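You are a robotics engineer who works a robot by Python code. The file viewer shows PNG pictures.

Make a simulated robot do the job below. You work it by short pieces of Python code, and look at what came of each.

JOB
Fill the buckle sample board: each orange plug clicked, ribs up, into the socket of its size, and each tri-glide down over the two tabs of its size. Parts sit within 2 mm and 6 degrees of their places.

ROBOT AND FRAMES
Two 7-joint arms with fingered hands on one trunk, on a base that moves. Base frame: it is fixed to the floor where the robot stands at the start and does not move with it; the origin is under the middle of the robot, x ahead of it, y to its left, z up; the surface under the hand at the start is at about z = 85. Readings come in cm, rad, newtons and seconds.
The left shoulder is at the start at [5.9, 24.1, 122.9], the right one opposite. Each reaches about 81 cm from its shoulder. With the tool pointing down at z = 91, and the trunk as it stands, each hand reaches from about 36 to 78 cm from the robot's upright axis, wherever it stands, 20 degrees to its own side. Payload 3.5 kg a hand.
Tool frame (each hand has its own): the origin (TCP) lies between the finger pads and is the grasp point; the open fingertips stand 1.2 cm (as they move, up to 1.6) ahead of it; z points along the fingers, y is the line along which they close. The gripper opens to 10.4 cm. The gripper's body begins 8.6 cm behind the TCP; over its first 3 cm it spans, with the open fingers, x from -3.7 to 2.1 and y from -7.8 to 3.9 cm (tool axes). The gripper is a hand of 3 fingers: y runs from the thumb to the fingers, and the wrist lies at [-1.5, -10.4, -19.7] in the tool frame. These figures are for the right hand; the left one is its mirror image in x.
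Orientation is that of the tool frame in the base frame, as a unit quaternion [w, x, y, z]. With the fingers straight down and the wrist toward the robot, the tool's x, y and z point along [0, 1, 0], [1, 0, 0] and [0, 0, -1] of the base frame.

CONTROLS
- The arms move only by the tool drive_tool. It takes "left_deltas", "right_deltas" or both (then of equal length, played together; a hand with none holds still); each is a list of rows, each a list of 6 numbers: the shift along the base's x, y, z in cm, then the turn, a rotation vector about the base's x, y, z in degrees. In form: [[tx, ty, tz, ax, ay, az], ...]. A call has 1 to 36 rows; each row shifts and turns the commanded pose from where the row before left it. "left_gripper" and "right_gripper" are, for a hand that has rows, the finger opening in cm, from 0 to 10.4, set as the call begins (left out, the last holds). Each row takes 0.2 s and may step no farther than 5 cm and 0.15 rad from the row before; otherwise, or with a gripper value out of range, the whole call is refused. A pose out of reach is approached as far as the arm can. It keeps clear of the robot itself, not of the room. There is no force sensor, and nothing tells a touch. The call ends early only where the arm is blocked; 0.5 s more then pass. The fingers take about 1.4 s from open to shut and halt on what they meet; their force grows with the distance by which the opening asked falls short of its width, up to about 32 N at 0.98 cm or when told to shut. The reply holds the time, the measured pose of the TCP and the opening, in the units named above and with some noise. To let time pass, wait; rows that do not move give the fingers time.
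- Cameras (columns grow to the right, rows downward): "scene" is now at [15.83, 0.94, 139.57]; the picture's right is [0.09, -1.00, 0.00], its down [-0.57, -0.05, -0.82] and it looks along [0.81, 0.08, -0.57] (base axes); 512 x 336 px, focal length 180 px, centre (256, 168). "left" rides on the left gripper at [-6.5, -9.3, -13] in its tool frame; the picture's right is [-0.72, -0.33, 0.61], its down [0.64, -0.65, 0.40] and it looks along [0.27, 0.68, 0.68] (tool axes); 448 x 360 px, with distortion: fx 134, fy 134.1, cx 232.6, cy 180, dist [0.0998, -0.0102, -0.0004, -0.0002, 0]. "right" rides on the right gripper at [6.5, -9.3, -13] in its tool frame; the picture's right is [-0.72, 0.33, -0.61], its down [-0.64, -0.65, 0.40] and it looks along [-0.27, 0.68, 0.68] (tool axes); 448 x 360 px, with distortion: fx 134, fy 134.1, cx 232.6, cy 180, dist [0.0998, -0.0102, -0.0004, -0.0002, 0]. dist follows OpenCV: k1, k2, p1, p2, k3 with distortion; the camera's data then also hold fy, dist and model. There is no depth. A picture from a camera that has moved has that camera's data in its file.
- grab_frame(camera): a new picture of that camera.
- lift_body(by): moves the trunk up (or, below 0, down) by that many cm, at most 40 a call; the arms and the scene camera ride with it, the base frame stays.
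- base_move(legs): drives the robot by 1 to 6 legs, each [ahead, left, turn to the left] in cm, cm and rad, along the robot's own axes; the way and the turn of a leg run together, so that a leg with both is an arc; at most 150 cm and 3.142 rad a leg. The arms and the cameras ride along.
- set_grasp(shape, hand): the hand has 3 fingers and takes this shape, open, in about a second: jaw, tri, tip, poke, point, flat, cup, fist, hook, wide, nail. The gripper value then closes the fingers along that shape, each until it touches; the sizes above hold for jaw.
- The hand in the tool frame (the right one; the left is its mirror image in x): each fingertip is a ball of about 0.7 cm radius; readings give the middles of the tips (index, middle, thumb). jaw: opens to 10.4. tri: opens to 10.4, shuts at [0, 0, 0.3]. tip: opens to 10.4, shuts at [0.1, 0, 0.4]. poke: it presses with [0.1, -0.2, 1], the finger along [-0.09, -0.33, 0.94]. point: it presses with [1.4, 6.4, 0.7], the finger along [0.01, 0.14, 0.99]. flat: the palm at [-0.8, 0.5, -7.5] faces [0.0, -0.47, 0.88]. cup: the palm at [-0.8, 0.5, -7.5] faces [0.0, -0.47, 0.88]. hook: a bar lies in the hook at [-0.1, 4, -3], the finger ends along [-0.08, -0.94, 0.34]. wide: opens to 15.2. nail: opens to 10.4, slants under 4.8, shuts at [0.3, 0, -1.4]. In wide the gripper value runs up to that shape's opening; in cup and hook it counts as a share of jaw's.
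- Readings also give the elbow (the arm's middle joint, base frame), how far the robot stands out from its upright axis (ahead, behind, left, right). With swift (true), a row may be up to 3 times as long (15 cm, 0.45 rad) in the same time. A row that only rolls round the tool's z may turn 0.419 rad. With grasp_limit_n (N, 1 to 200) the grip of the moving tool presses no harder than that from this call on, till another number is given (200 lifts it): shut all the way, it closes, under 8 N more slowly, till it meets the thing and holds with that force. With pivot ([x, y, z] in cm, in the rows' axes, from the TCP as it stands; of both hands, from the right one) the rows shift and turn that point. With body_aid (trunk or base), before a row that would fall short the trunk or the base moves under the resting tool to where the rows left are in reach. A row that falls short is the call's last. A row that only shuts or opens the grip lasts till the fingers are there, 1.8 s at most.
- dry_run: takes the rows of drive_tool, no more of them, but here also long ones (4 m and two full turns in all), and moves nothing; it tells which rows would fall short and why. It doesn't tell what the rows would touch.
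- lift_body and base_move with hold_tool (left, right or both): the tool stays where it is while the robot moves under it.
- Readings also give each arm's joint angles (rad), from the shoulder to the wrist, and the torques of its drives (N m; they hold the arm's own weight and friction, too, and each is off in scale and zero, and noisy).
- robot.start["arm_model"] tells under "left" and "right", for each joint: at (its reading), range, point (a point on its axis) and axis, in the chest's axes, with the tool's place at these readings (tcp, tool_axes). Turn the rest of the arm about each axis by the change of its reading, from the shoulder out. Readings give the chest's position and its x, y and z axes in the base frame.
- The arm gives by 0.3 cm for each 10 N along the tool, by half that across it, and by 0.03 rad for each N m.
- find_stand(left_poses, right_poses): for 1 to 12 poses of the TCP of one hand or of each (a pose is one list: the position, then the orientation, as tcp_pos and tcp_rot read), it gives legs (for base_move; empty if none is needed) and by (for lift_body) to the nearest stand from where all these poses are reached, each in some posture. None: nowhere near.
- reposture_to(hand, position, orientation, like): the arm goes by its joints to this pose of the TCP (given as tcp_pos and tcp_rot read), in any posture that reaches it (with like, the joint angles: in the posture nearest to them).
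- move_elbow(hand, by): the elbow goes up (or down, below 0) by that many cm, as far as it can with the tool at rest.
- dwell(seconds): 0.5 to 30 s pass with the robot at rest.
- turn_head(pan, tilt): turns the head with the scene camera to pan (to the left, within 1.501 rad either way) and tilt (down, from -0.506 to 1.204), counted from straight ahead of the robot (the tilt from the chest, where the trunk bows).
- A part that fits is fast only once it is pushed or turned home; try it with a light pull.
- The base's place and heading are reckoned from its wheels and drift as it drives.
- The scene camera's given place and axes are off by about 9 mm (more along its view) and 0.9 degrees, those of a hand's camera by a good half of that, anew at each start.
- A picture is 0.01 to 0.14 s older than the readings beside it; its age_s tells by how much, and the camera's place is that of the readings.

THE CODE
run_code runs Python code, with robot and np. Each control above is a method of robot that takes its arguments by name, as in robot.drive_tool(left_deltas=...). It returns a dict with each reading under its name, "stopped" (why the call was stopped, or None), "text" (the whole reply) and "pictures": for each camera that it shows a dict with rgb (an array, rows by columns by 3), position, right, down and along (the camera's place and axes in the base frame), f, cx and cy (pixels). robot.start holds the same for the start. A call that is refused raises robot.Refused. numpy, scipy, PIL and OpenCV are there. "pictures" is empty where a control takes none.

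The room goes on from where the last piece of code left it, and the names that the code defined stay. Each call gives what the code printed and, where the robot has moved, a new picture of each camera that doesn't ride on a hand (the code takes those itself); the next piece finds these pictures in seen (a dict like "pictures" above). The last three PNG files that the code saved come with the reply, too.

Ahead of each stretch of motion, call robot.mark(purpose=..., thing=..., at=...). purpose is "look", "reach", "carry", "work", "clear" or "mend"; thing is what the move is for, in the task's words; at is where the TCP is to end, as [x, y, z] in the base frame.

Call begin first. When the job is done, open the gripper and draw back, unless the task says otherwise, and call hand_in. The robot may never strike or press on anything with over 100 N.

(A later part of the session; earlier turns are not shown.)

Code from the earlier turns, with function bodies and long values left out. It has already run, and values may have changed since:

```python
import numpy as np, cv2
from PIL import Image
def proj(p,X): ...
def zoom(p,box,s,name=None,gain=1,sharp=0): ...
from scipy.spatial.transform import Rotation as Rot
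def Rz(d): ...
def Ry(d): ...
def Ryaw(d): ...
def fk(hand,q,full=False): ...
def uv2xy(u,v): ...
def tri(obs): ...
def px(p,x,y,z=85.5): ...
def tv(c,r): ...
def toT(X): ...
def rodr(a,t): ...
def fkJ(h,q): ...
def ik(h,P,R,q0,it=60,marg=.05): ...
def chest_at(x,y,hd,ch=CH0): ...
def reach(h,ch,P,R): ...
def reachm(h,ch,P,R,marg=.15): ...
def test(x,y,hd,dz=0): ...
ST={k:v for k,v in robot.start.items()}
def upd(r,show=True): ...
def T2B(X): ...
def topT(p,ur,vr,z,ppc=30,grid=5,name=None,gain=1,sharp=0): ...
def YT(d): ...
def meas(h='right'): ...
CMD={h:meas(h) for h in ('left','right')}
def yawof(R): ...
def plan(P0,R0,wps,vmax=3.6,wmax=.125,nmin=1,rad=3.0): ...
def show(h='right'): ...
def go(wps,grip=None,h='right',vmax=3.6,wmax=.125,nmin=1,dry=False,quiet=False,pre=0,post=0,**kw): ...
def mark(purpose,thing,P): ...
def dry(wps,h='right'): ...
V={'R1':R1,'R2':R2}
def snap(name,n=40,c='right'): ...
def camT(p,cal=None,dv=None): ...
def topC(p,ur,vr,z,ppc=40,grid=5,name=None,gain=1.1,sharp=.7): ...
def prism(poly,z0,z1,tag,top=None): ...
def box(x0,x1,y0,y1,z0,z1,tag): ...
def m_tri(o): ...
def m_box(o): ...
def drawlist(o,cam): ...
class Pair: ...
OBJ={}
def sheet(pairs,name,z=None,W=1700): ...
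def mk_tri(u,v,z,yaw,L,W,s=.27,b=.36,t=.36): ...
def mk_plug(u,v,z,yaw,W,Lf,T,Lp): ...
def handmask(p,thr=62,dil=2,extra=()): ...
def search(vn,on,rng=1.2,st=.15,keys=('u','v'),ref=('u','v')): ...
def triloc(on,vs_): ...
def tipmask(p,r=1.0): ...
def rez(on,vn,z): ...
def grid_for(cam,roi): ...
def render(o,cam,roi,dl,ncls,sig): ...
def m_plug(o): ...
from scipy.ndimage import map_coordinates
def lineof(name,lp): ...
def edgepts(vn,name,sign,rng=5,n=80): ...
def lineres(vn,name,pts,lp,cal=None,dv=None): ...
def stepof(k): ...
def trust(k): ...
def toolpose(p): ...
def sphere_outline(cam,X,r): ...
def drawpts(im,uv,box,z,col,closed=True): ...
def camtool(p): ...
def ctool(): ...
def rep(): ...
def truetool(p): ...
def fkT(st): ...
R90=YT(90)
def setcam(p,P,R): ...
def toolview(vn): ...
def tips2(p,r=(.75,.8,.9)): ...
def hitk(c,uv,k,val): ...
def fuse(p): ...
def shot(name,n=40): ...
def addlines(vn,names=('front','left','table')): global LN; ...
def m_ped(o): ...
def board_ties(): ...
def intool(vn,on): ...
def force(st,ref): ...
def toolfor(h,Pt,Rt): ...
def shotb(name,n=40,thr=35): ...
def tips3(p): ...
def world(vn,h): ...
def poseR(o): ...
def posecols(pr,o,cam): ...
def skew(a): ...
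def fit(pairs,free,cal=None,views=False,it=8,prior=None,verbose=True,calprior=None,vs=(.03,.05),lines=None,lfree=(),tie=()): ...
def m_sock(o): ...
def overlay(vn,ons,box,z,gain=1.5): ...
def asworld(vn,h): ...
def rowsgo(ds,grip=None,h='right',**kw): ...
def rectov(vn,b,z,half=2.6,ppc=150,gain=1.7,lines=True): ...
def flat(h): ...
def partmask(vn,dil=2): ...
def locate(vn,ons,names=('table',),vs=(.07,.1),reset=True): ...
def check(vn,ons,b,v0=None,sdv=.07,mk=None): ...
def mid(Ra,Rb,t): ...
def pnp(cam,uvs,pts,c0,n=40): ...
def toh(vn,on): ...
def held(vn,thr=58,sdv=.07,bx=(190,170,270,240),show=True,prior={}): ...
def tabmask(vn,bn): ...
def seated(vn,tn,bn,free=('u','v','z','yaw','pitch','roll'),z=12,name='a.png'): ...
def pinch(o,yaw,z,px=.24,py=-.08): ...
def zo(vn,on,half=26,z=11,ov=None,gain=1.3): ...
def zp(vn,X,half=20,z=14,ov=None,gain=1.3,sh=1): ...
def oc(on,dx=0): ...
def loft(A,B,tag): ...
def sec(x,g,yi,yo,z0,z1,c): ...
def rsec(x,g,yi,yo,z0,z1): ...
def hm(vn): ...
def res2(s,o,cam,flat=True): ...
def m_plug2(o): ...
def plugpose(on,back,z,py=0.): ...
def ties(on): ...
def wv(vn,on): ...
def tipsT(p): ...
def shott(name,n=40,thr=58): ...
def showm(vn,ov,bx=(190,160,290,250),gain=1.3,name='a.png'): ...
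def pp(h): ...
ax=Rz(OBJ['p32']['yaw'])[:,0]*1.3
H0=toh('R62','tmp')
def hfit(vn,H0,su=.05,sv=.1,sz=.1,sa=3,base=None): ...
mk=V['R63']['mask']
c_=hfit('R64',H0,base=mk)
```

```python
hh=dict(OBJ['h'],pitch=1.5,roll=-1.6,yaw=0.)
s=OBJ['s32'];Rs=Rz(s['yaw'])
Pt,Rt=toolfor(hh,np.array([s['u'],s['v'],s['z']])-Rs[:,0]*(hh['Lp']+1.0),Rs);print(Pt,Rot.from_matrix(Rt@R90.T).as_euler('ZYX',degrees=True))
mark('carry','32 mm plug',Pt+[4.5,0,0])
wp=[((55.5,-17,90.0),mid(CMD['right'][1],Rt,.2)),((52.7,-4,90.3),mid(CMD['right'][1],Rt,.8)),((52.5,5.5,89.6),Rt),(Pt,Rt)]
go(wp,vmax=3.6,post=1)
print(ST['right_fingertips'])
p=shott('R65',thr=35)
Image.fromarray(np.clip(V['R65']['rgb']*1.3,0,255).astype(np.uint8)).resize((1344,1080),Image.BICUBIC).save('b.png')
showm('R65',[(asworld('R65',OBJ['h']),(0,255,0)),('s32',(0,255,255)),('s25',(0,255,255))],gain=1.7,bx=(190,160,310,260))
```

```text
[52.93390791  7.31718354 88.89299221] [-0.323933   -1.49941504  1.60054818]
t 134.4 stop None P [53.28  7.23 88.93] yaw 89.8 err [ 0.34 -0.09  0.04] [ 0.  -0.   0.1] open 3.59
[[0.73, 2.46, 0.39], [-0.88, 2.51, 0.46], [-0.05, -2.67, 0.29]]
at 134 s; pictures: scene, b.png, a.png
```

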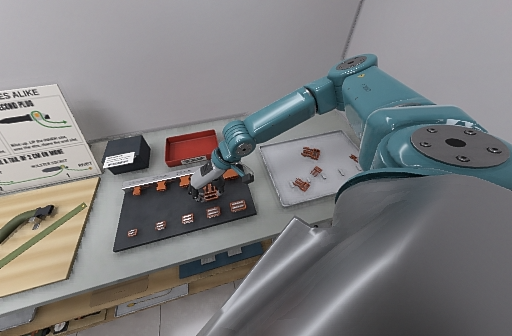

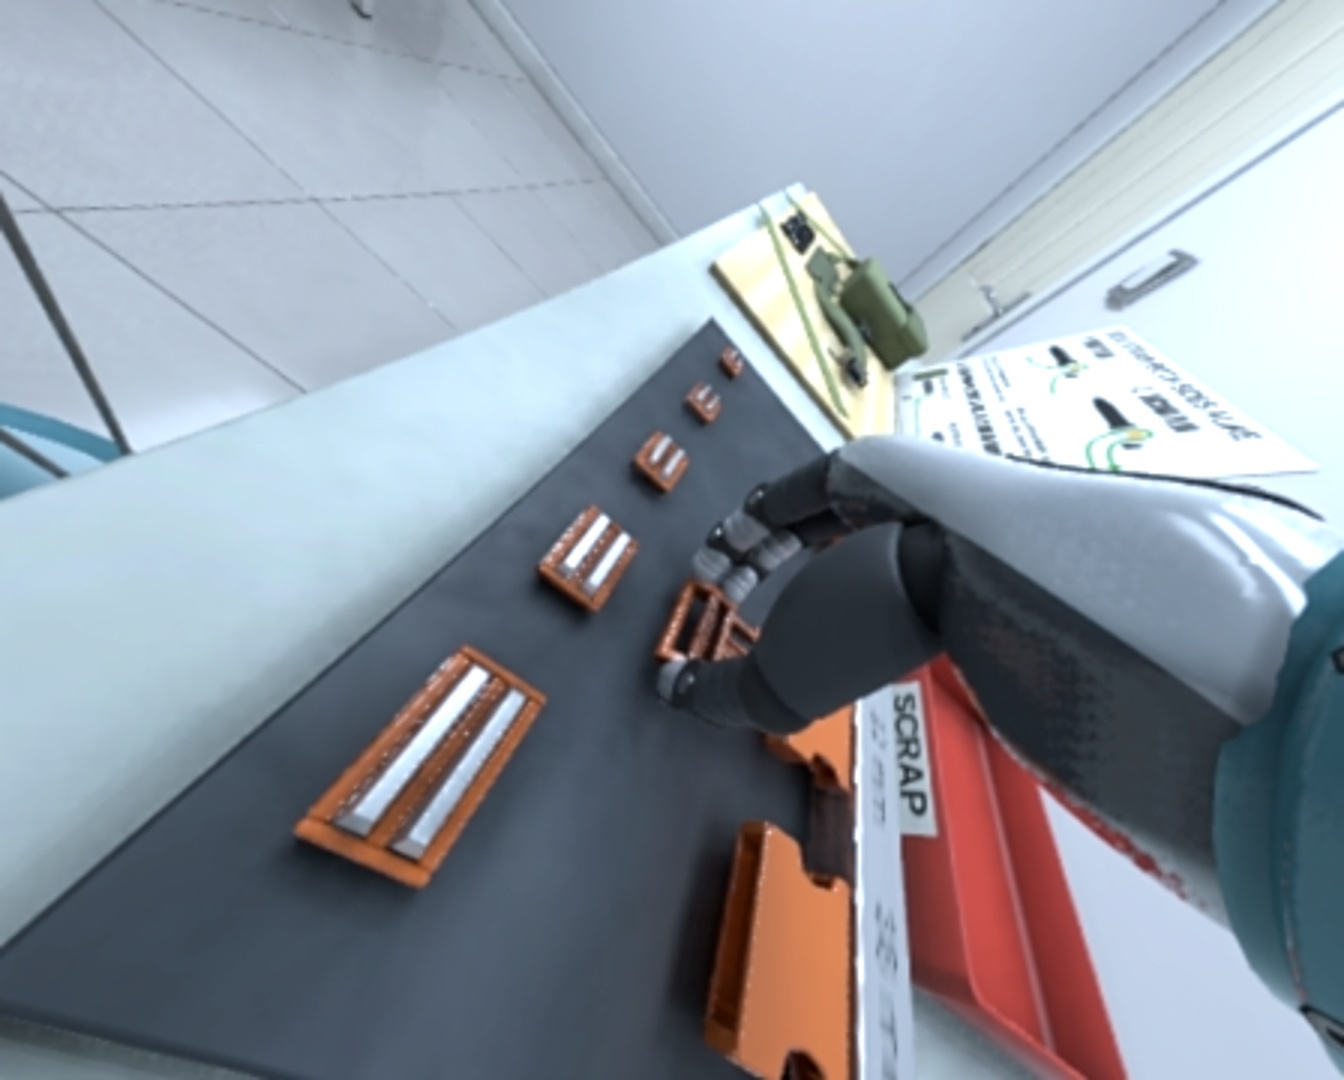

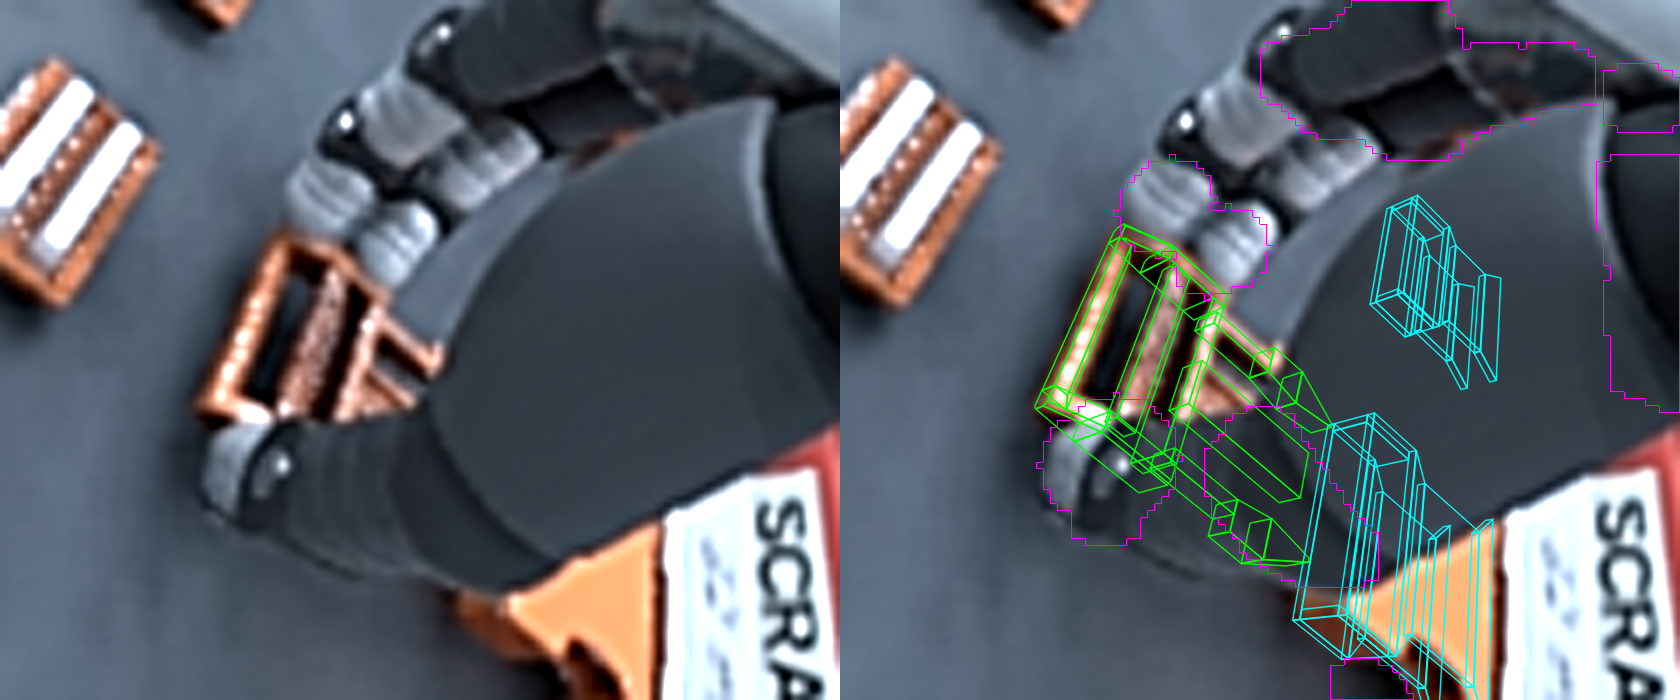

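```python
V['R65']['mask']=V['R65']['mask']|V['R64']['mask'];toolview('R65')
a1=zoom(V['R65'],(225,265,295,360),10,None,1.7,1)
a2=zp('R13',oc('s38',1.5),half=34,z=14,gain=1.6)
a3=zp('R22',oc('s38',1.5),half=34,z=14,gain=1.6)
Image.fromarray(np.hstack([np.array(a1)[:950],np.array(a2)[:950]])).save('a.png')
Image.fromarray(np.hstack([np.array(a3),np.array(zoom(V['R15'],(0,270,95,360),10,None,1.5,1)).take(range(952),0,mode='clip')])).save('b.png')
```

```text
at 134 s; pictures: a.png, b.png
```

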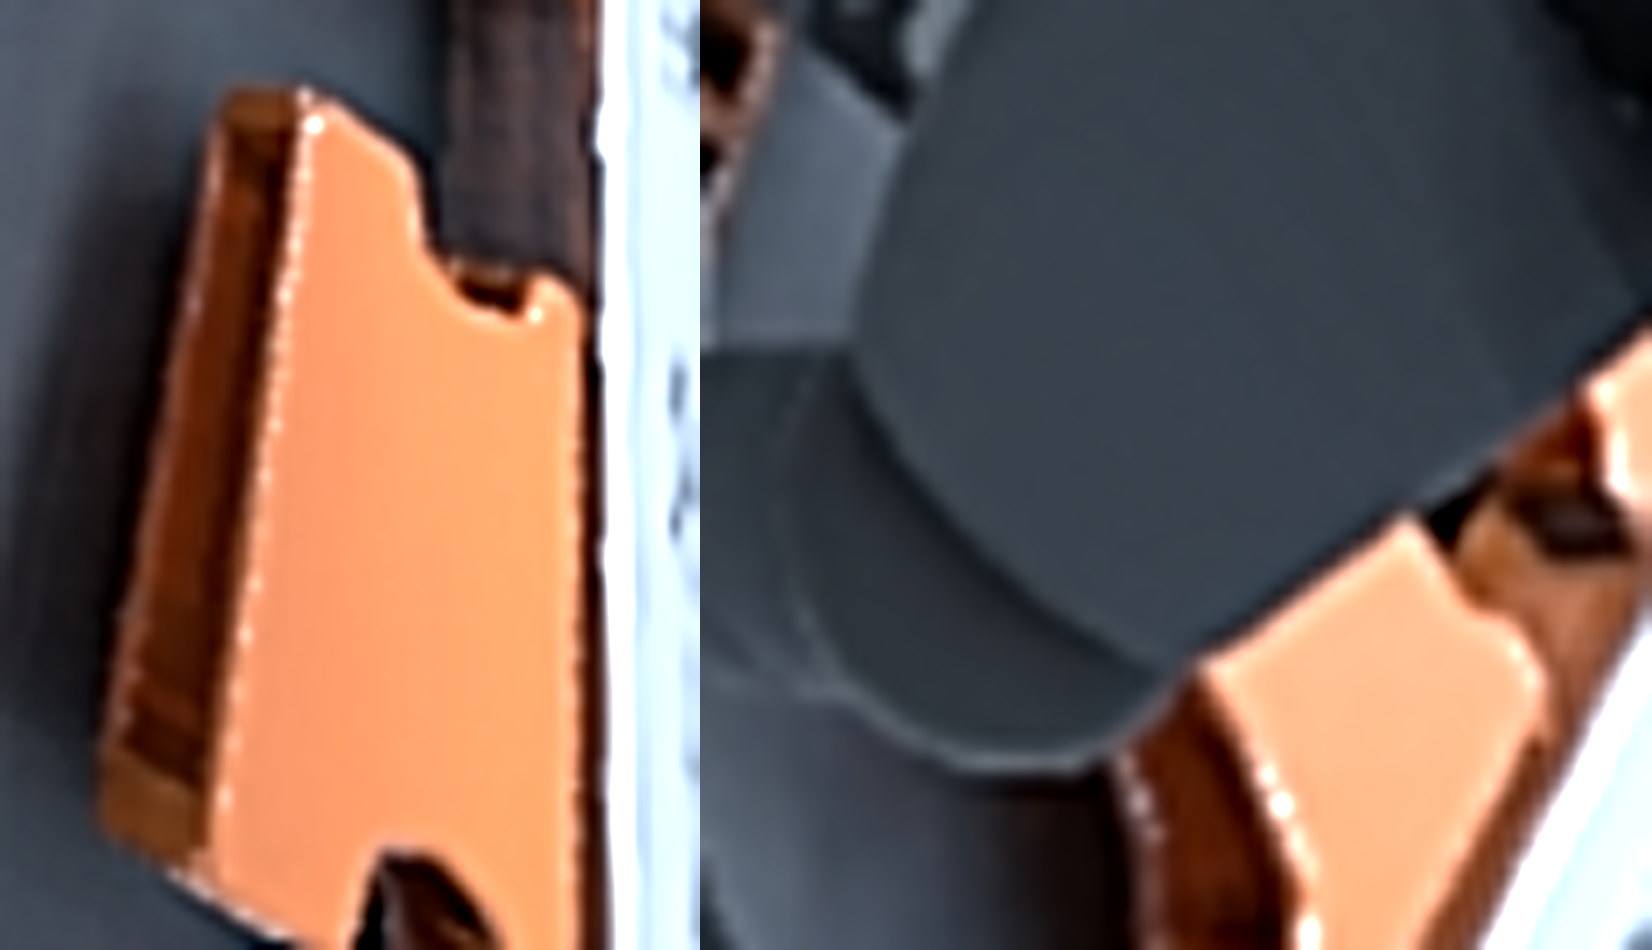

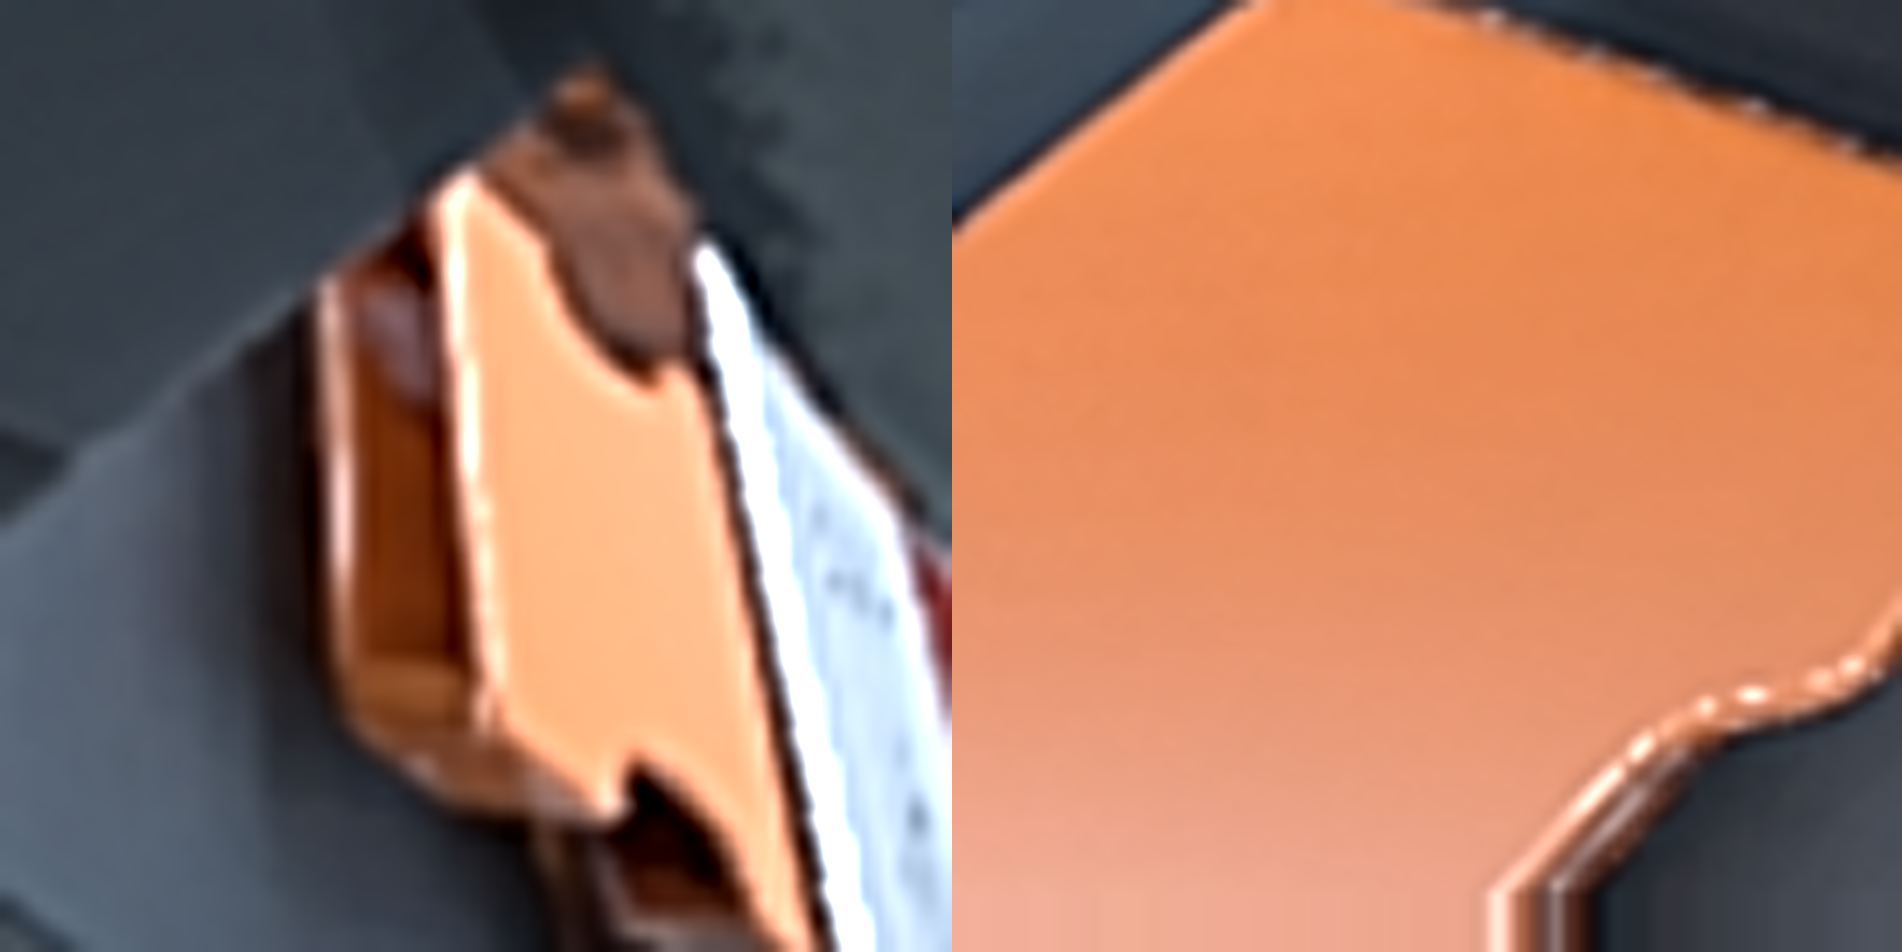

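```python
prs=locate('R65',['b38','b32','b25','b20','s38','s32'],names=('table','front','left'),vs=(.1,.1))
sheet(prs,'a.png')
def lipline(vn,on,zrel,half=.28,ys=(-.6,.6),dx=.04,n=25):
    # brightness profile over z on the mouth plane, averaged along the lip
    o=OBJ[on];cam=camT(V[vn]);I=V[vn]['img'];zs=np.arange(-1.0,1.0,.01);yy=np.linspace(*ys,n)*o['W']/2
    X=np.array([[dx,y,z] for z in zs for y in yy])@poseR(o).T+[o['u'],o['v'],o['z']];uv=proj(cam,X)
    g=[map_coordinates(I[...,c],[uv[:,1],uv[:,0]],order=3).reshape(len(zs),n).mean(1) for c in(0,2)]
    return zs+o['z'],g[0],g[1]
import matplotlib
```

```text
lines [0.14, 0.08, 0.07]
R65 [-0.07 -0.01 -0.04 -0.11  0.03  0.03]; cost 151.5 rms [('R65', 'b38', 5.3), ('R65', 'b32', 5.5), ('R65', 'b25', 3.7), ('R65', 'b20', 2.4), ('R65', 's38', 3.4), ('R65', 's32', 4.4)]
tool [53.18  7.22 88.85] minus cmd [ 0.25 -0.1  -0.04]
Traceback (most recent call last):
  File "code136", line 9, in <module>
    import matplotlib
ModuleNotFoundError: No module named 'matplotlib'
at 134 s; pictures: a.png
```

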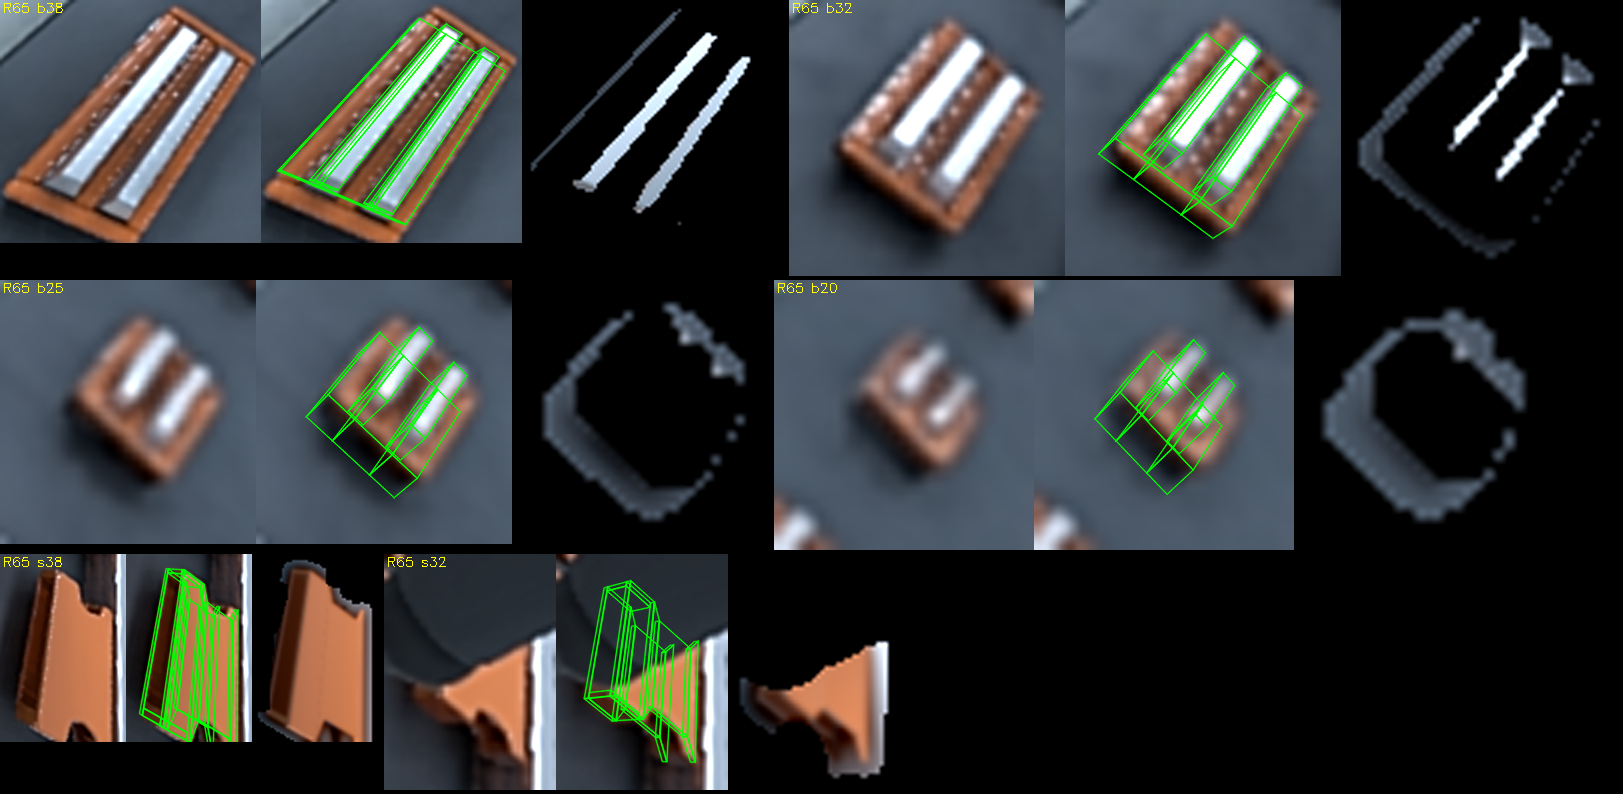

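```python
def plot(curves,xr,yr,name,W=1500,H=700,step=.1):
    im=np.full((H,W,3),255,np.uint8);fx=lambda x:(np.array(x)-xr[0])/(xr[1]-xr[0])*W;fy=lambda y:H-20-(np.array(y)-yr[0])/(yr[1]-yr[0])*(H-30)
    for x in np.arange(np.ceil(xr[0]/step)*step,xr[1],step):
        cv2.line(im,(int(fx(x)),0),(int(fx(x)),H-20),(220,220,220),1);cv2.putText(im,'%.1f'%x,(int(fx(x))-18,H-5),0,.45,(0,0,0),1)
    cols=[(255,0,0),(0,160,0),(0,0,255),(200,0,200),(0,170,170),(120,120,0)]
    for i,(lab,x,ys) in enumerate(curves):
        for j,y in enumerate(ys): cv2.polylines(im,[np.c_[fx(x),fy(y)].astype(np.int32)],False,cols[i%6],2-j,cv2.LINE_AA)
        cv2.putText(im,lab,(10,20+18*i),0,.55,cols[i%6],1)
    Image.fromarray(im).save(name)
cv=[]
for vn,ys in(('R65',(-.6,.6)),('R22',(-.7,.2)),('R21',(-.7,.2)),('R13',(-.7,-.1)),('R11',(-.3,.6))):
    z,r_,b_=lipline(vn,'s38',0,ys=ys,dx=0);c=camT(V[vn])['position'];tn=(c[2]-88.3)/(58.32-c[0]);cv.append(('%s tan %.2f'%(vn,tn),z,[r_,b_]))
plot(cv,(87.3,89.3),(0,220),'a.png')
cv=[]
for vn,on in(('R48','s25'),('R48','s20'),('R48','s15'),('R41','s20'),('R41','s15'),('R38','s20')):
    z,r_,b_=lipline(vn,on,0,dx=0);c=camT(V[vn])['position'];tn=(c[2]-88.3)/(OBJ[on]['u']-c[0]);cv.append(('%s %s tan %.2f'%(vn,on,tn),z,[r_,b_]))
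plot(cv,(87.3,89.3),(0,220),'b.png')
```

```text
at 134 s; pictures: a.png, b.png
```

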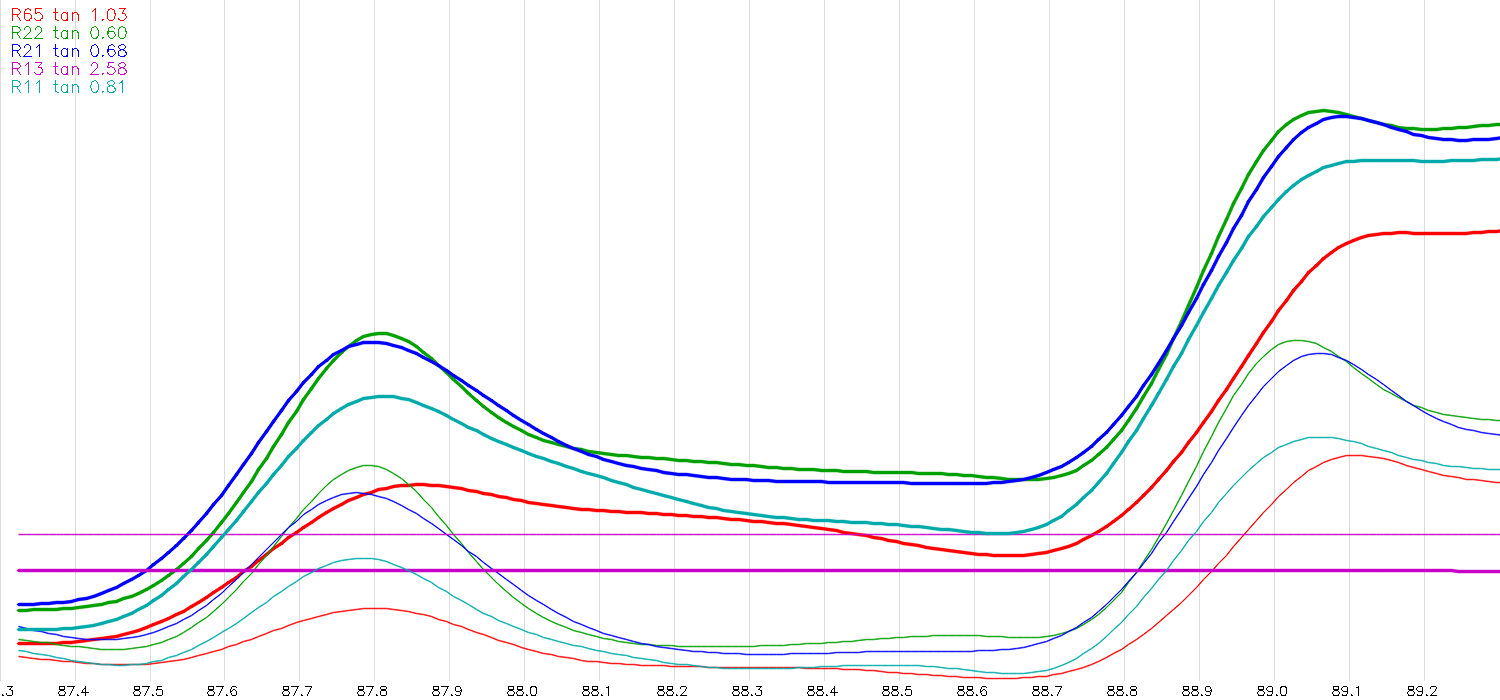

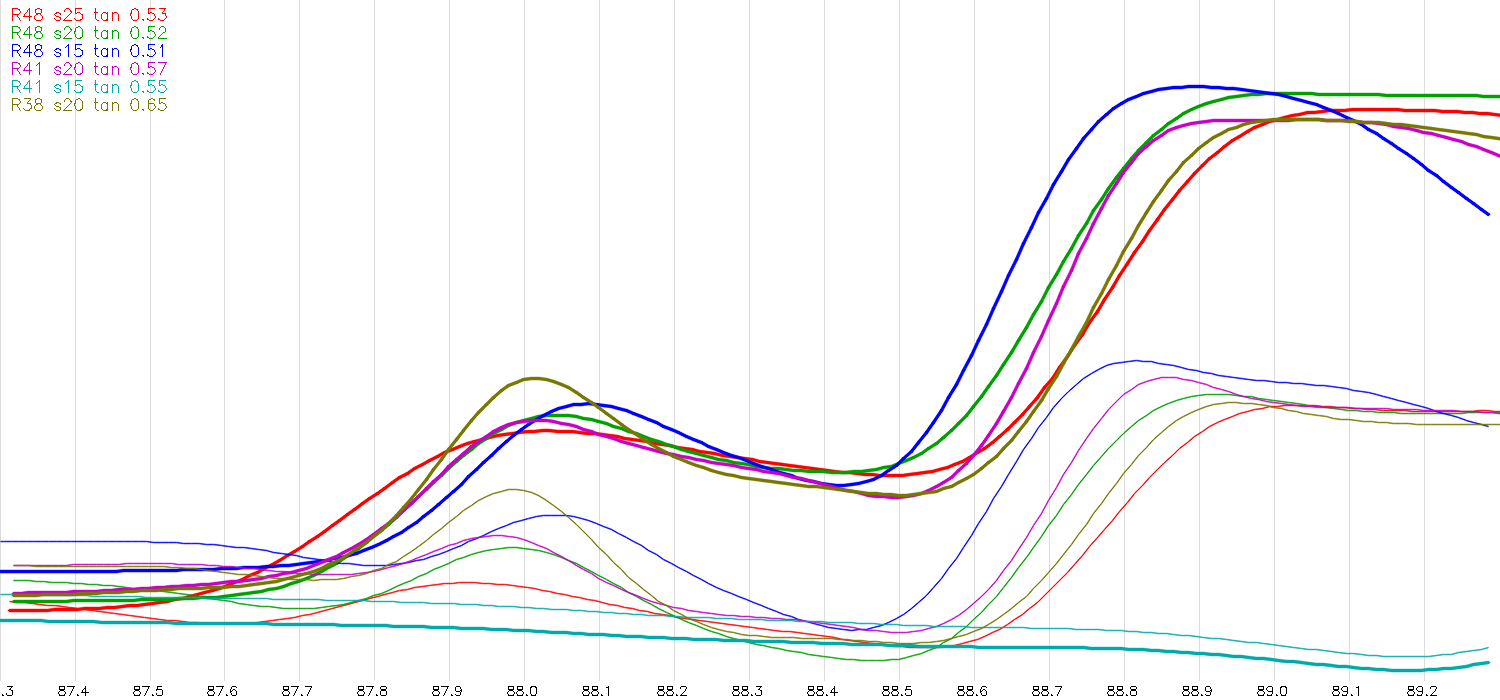

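```python
def pstate(vn,sn,h=None):
    h=h or OBJ['h'];X,Rw,e=world(vn,h);s=OBJ[sn];Rs=Rz(s['yaw']);S=np.array([s['u'],s['v'],s['z']])
    a=Rs.T@(X-S);t=Rs.T@(X+Rw[:,0]*h['Lp']-S)
    print('shoulder',np.round(a,2),'tip',np.round(t,2),'ypr',np.round(e-[s['yaw'],0,0],1));return a,t,e
d_=hfit('R65',H0,base=mk)
pstate('R65','s32');pstate('R65','s32',H0);pstate('R65','s32',c_)
showm('R65h',[('h',(0,255,0))],gain=1.7)
```

```text
h u=1.42(0.03) v=-0.07(0.04) z=-0.63(0.05) yaw=1.02(0.39) pitch=2.72(1.14) roll=-1.11(0.76)
cost 163.1 rms [('R65h', 'h', 3.5)]
tip in hand [ 4.92 -0.01 -0.8 ]
shoulder [-4.23 -0.02 -0.05] tip [-0.72  0.04 -0.12] ypr [1.1 1.1 0.4]
shoulder [-4.27 -0.02 -0.01] tip [-0.76 -0.01 -0.1 ] ypr [0.1 1.5 0.5]
shoulder [-4.26 -0.09 -0.04] tip [-0.75 -0.1  -0.06] ypr [-0.1  0.3 -0.7]
at 134 s; pictures: a.png
```

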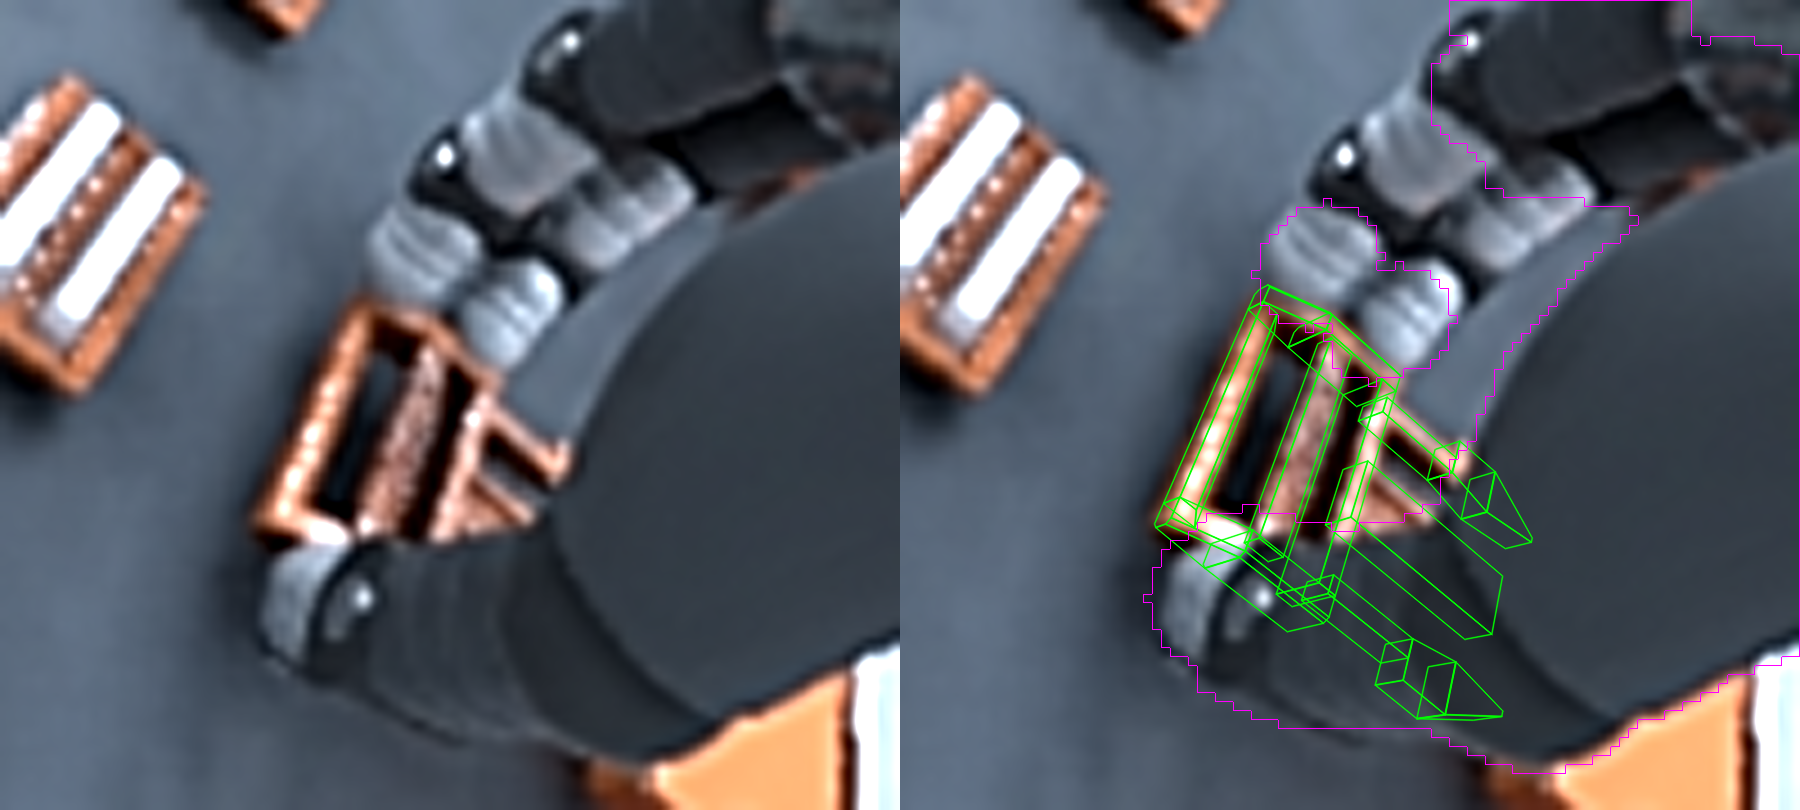

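```python
mark('work','32 mm plug',(57.45,7.25,88.9))
rowsgo([[.4,0,.05],[.5,0,0],[.5,0,0],[.35,0,0]])
print(ST['right_fingertips'],force(ST,V['R65']['st']))
def pcheck(vn,sn,objs,mkv,H0,names=('table','front','left')):
    p=shott(vn,thr=35);p['mask']=p['mask']|V[mkv]['mask'];toolview(vn)
    locate(vn,objs,names=names,vs=(.1,.1))
    hfit(vn,H0);r=pstate(vn,sn)
    showm(vn,[(asworld(vn,OBJ['h']),(0,255,0)),(sn,(0,255,255))],gain=1.7,bx=(200,170,300,270));return r
pcheck('R66','s32',['b38','b32','b25','s38'],'R64',H0);
```

```text
t 135.6 stop None P [54.6   7.15 88.86] yaw 89.8 err [-0.08 -0.16 -0.08] [0.1 0.1 0.1] open 3.6
[[0.73, 2.46, 0.39], [-0.88, 2.51, 0.46], [-0.05, -2.67, 0.29]] [-3.2  1.3 -0.8]
lines [0.1, 0.06, 0.08]
R66 [ 0.02 -0.03 -0.12 -0.06 -0.11 -0.02]; cost 143.2 rms [('R66', 'b38', 5.5), ('R66', 'b32', 6.1), ('R66', 'b25', 3.5), ('R66', 's38', 3.6)]
tool [54.64  7.12 88.93] minus cmd [-0.04 -0.2  -0.01]
h u=1.38(0.03) v=-0.07(0.04) z=-0.64(0.05) yaw=1.40(0.39) pitch=3.50(1.08) roll=-0.88(0.75)
cost 165.1 rms [('R66h', 'h', 3.4)]
tip in hand [ 4.88  0.02 -0.86]
shoulder [-2.81 -0.11  0.02] tip [ 0.69 -0.01 -0.11] ypr [1.6 2.1 0.7]
at 136 s; pictures: scene, a.png
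```

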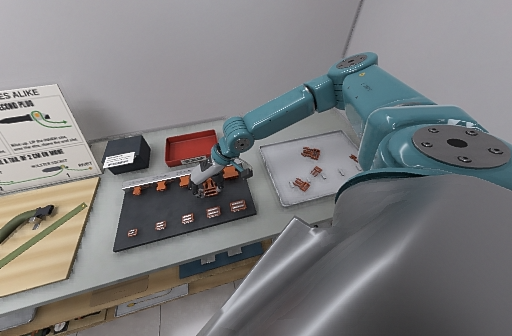

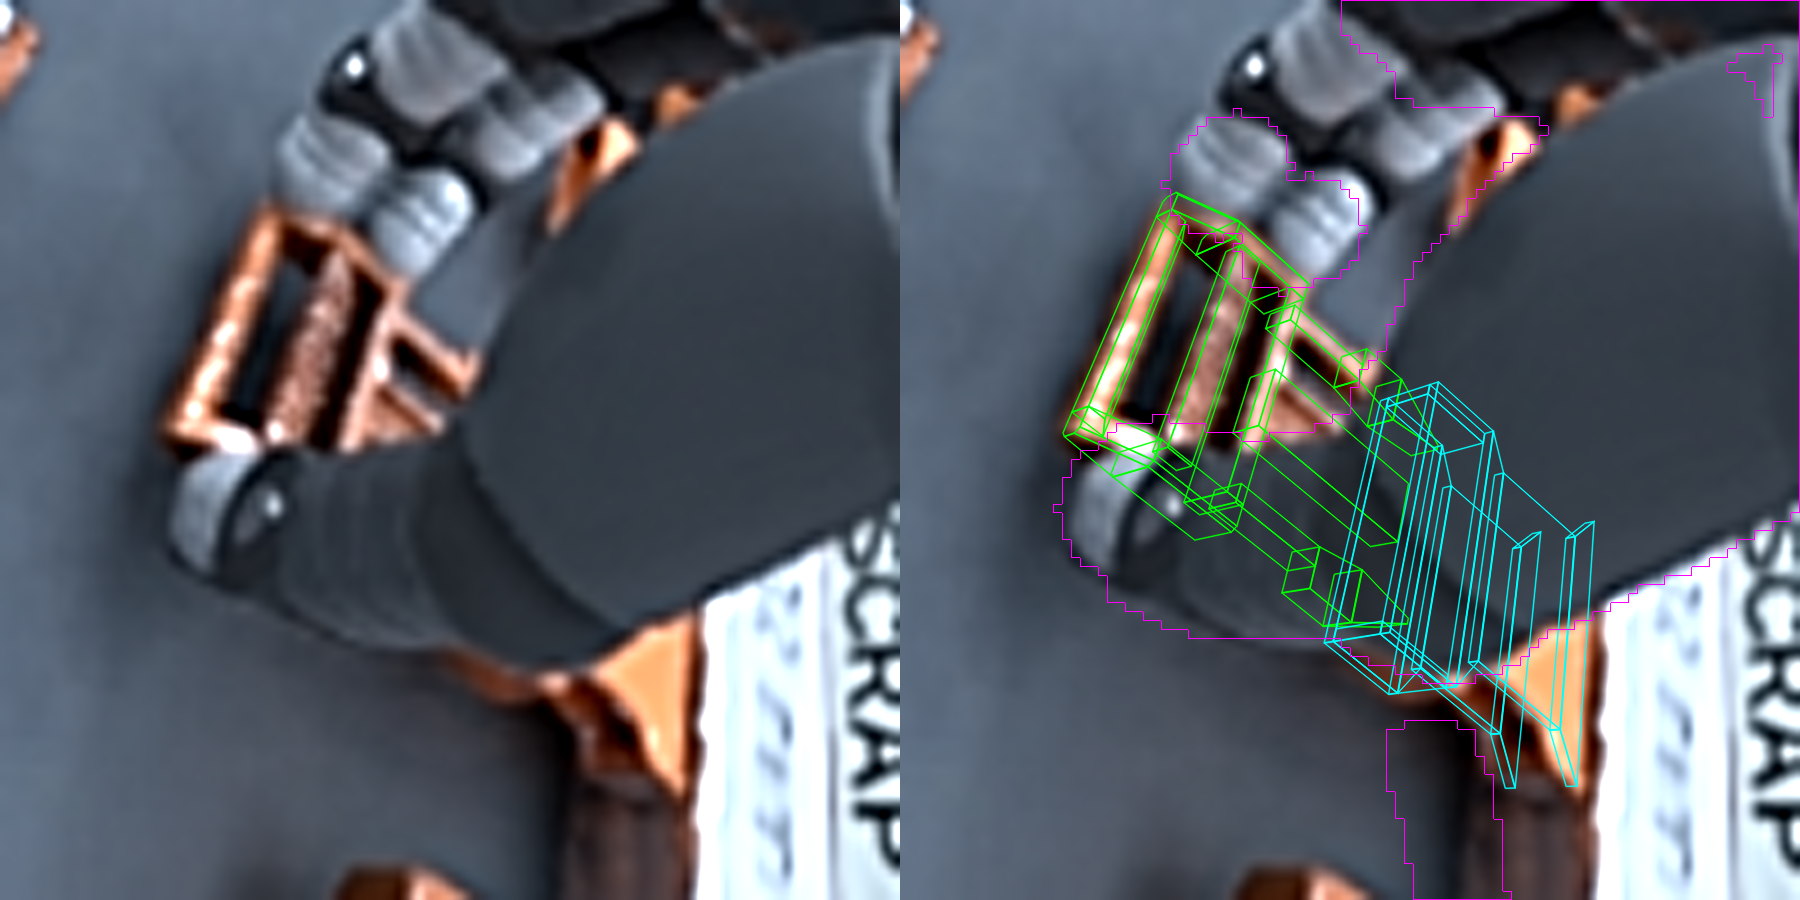

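```python
rowsgo([[.4,.05,0],[.6,.03,0],[.5,0,0]],grasp_limit_n=18)
print(ST['right_fingertips'],force(ST,V['R66']['st']))
pcheck('R67','s32',['b38','b32','b25','s38'],'R64',H0);
```

```text
t 136.5 stop None P [56.    7.35 88.81] yaw 89.8 err [-0.19 -0.05 -0.13] [-0.   0.3  0.1] open 3.48
[[0.88, 2.41, 0.43], [-0.78, 2.49, 0.36], [0.04, -2.68, 0.27]] [-2.8 -0.7 -0.9]
lines [0.07, 0.05, 0.08]
R67 [ 0.02 -0.03 -0.1  -0.08 -0.04 -0.05]; cost 133.7 rms [('R67', 'b38', 5.3), ('R67', 'b32', 6.1), ('R67', 'b25', 3.2), ('R67', 's38', 3.6)]
tool [55.97  7.24 88.9 ] minus cmd [-0.22 -0.16 -0.05]
h u=1.32(0.03) v=-0.09(0.04) z=-0.74(0.05) yaw=0.22(0.36) pitch=2.63(1.08) roll=-1.35(0.74)
cost 218.7 rms [('R67h', 'h', 3.9)]
tip in hand [ 4.82 -0.07 -0.9 ]
shoulder [-1.55 -0.01 -0.12] tip [ 1.95  0.02 -0.2 ] ypr [0.3 1.4 0.2]
at 137 s; pictures: scene, a.png
```

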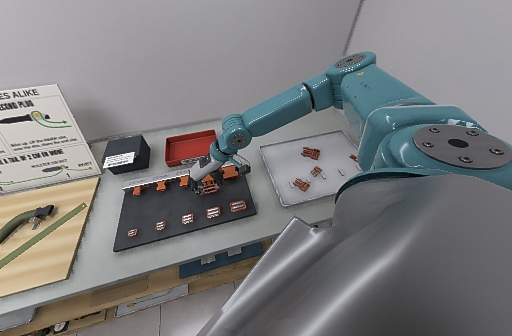

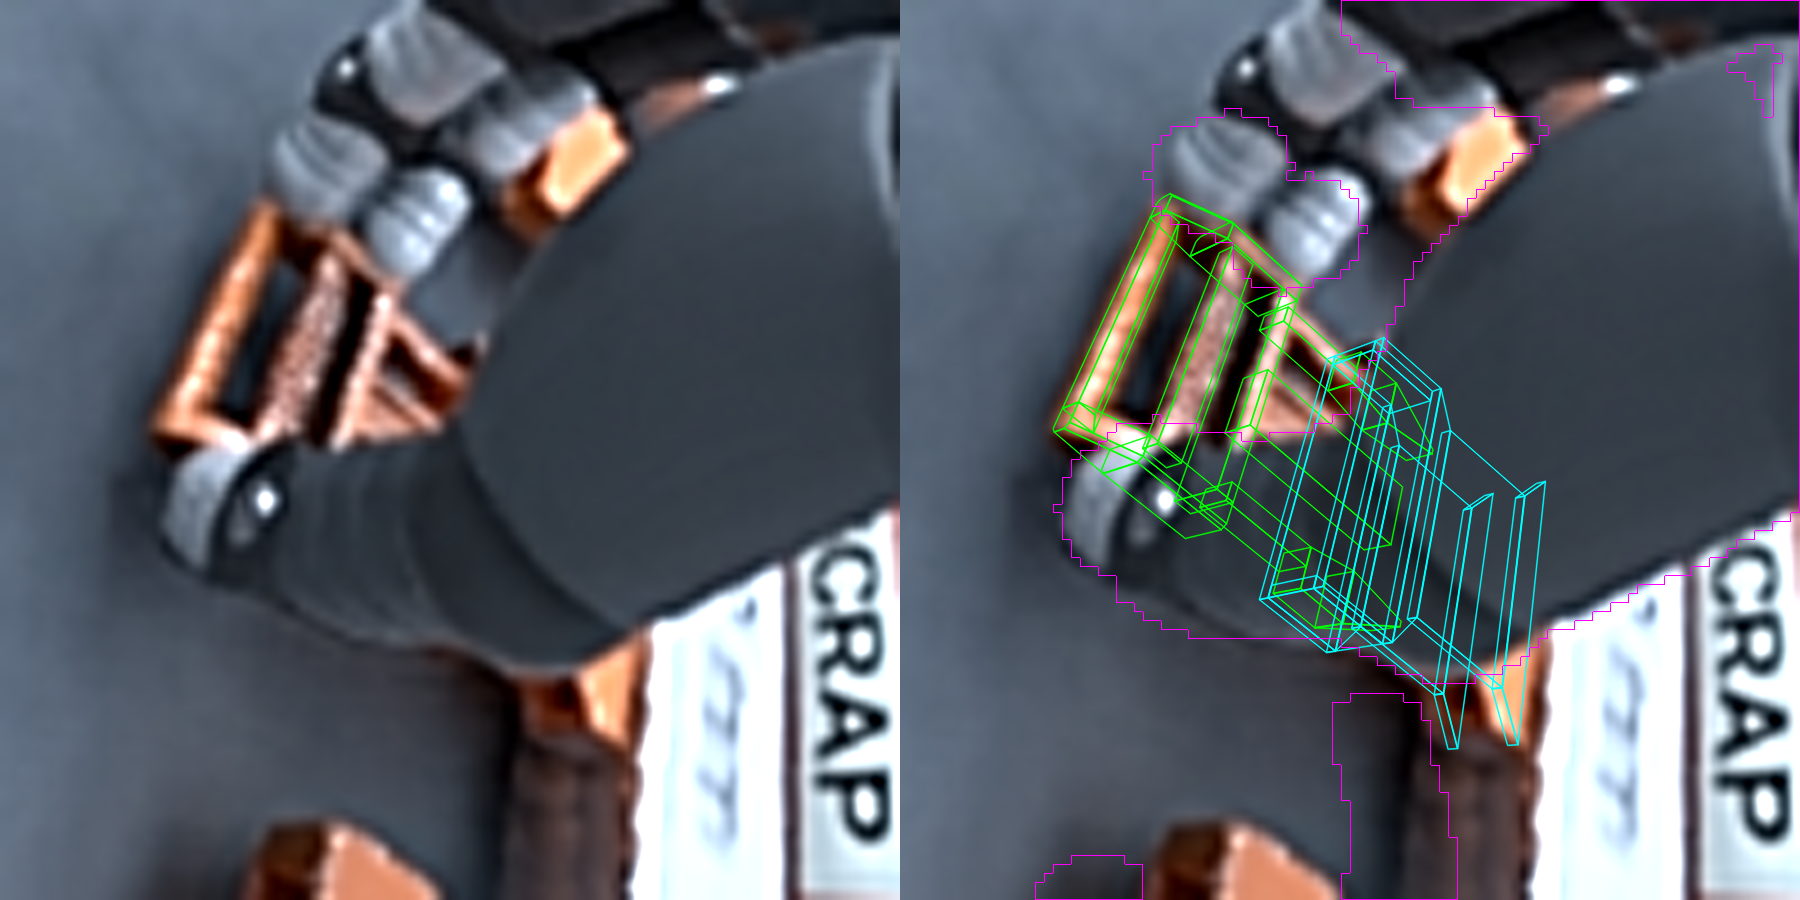

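```python
rowsgo([[.5,0,.06],[.6,0,.04],[.45,0,0],[.2,0,0]])
print(ST['right_fingertips'],force(ST,V['R66']['st']))
pcheck('R68','s32',['b38','b32','b25','s38'],'R64',H0);
Image.fromarray(np.clip(V['R68']['rgb']*1.3,0,255).astype(np.uint8)).resize((1344,1080),Image.BICUBIC).save('b.png')
```

```text
t 137.6 stop None P [57.62  7.51 89.07] yaw 89.8 err [-0.31  0.12  0.03] [0.1 0.3 0.1] open 3.45
[[0.88, 2.27, 0.37], [-0.78, 2.49, 0.36], [0.03, -2.71, 0.28]] [-6.6 -3.4  3.2]
lines [0.07, 0.06, 0.09]
R68 [-0.04  0.02 -0.1  -0.05 -0.12 -0.04]; cost 140.4 rms [('R68', 'b38', 6.2), ('R68', 'b32', 5.9), ('R68', 'b25', 3.5), ('R68', 's38', 3.2)]
tool [57.48  7.27 89.09] minus cmd [-0.46 -0.13  0.05]
h u=1.28(0.03) v=-0.04(0.04) z=-0.73(0.06) yaw=0.75(0.42) pitch=-0.25(1.07) roll=-0.34(0.92)
cost 399.1 rms [('R68h', 'h', 5.3)]
tip in hand [ 4.79  0.01 -0.71]
shoulder [-0.08  0.09  0.09] tip [3.43 0.15 0.17] ypr [ 1.  -1.4  1.2]
at 138 s; pictures: scene, a.png, b.png
```

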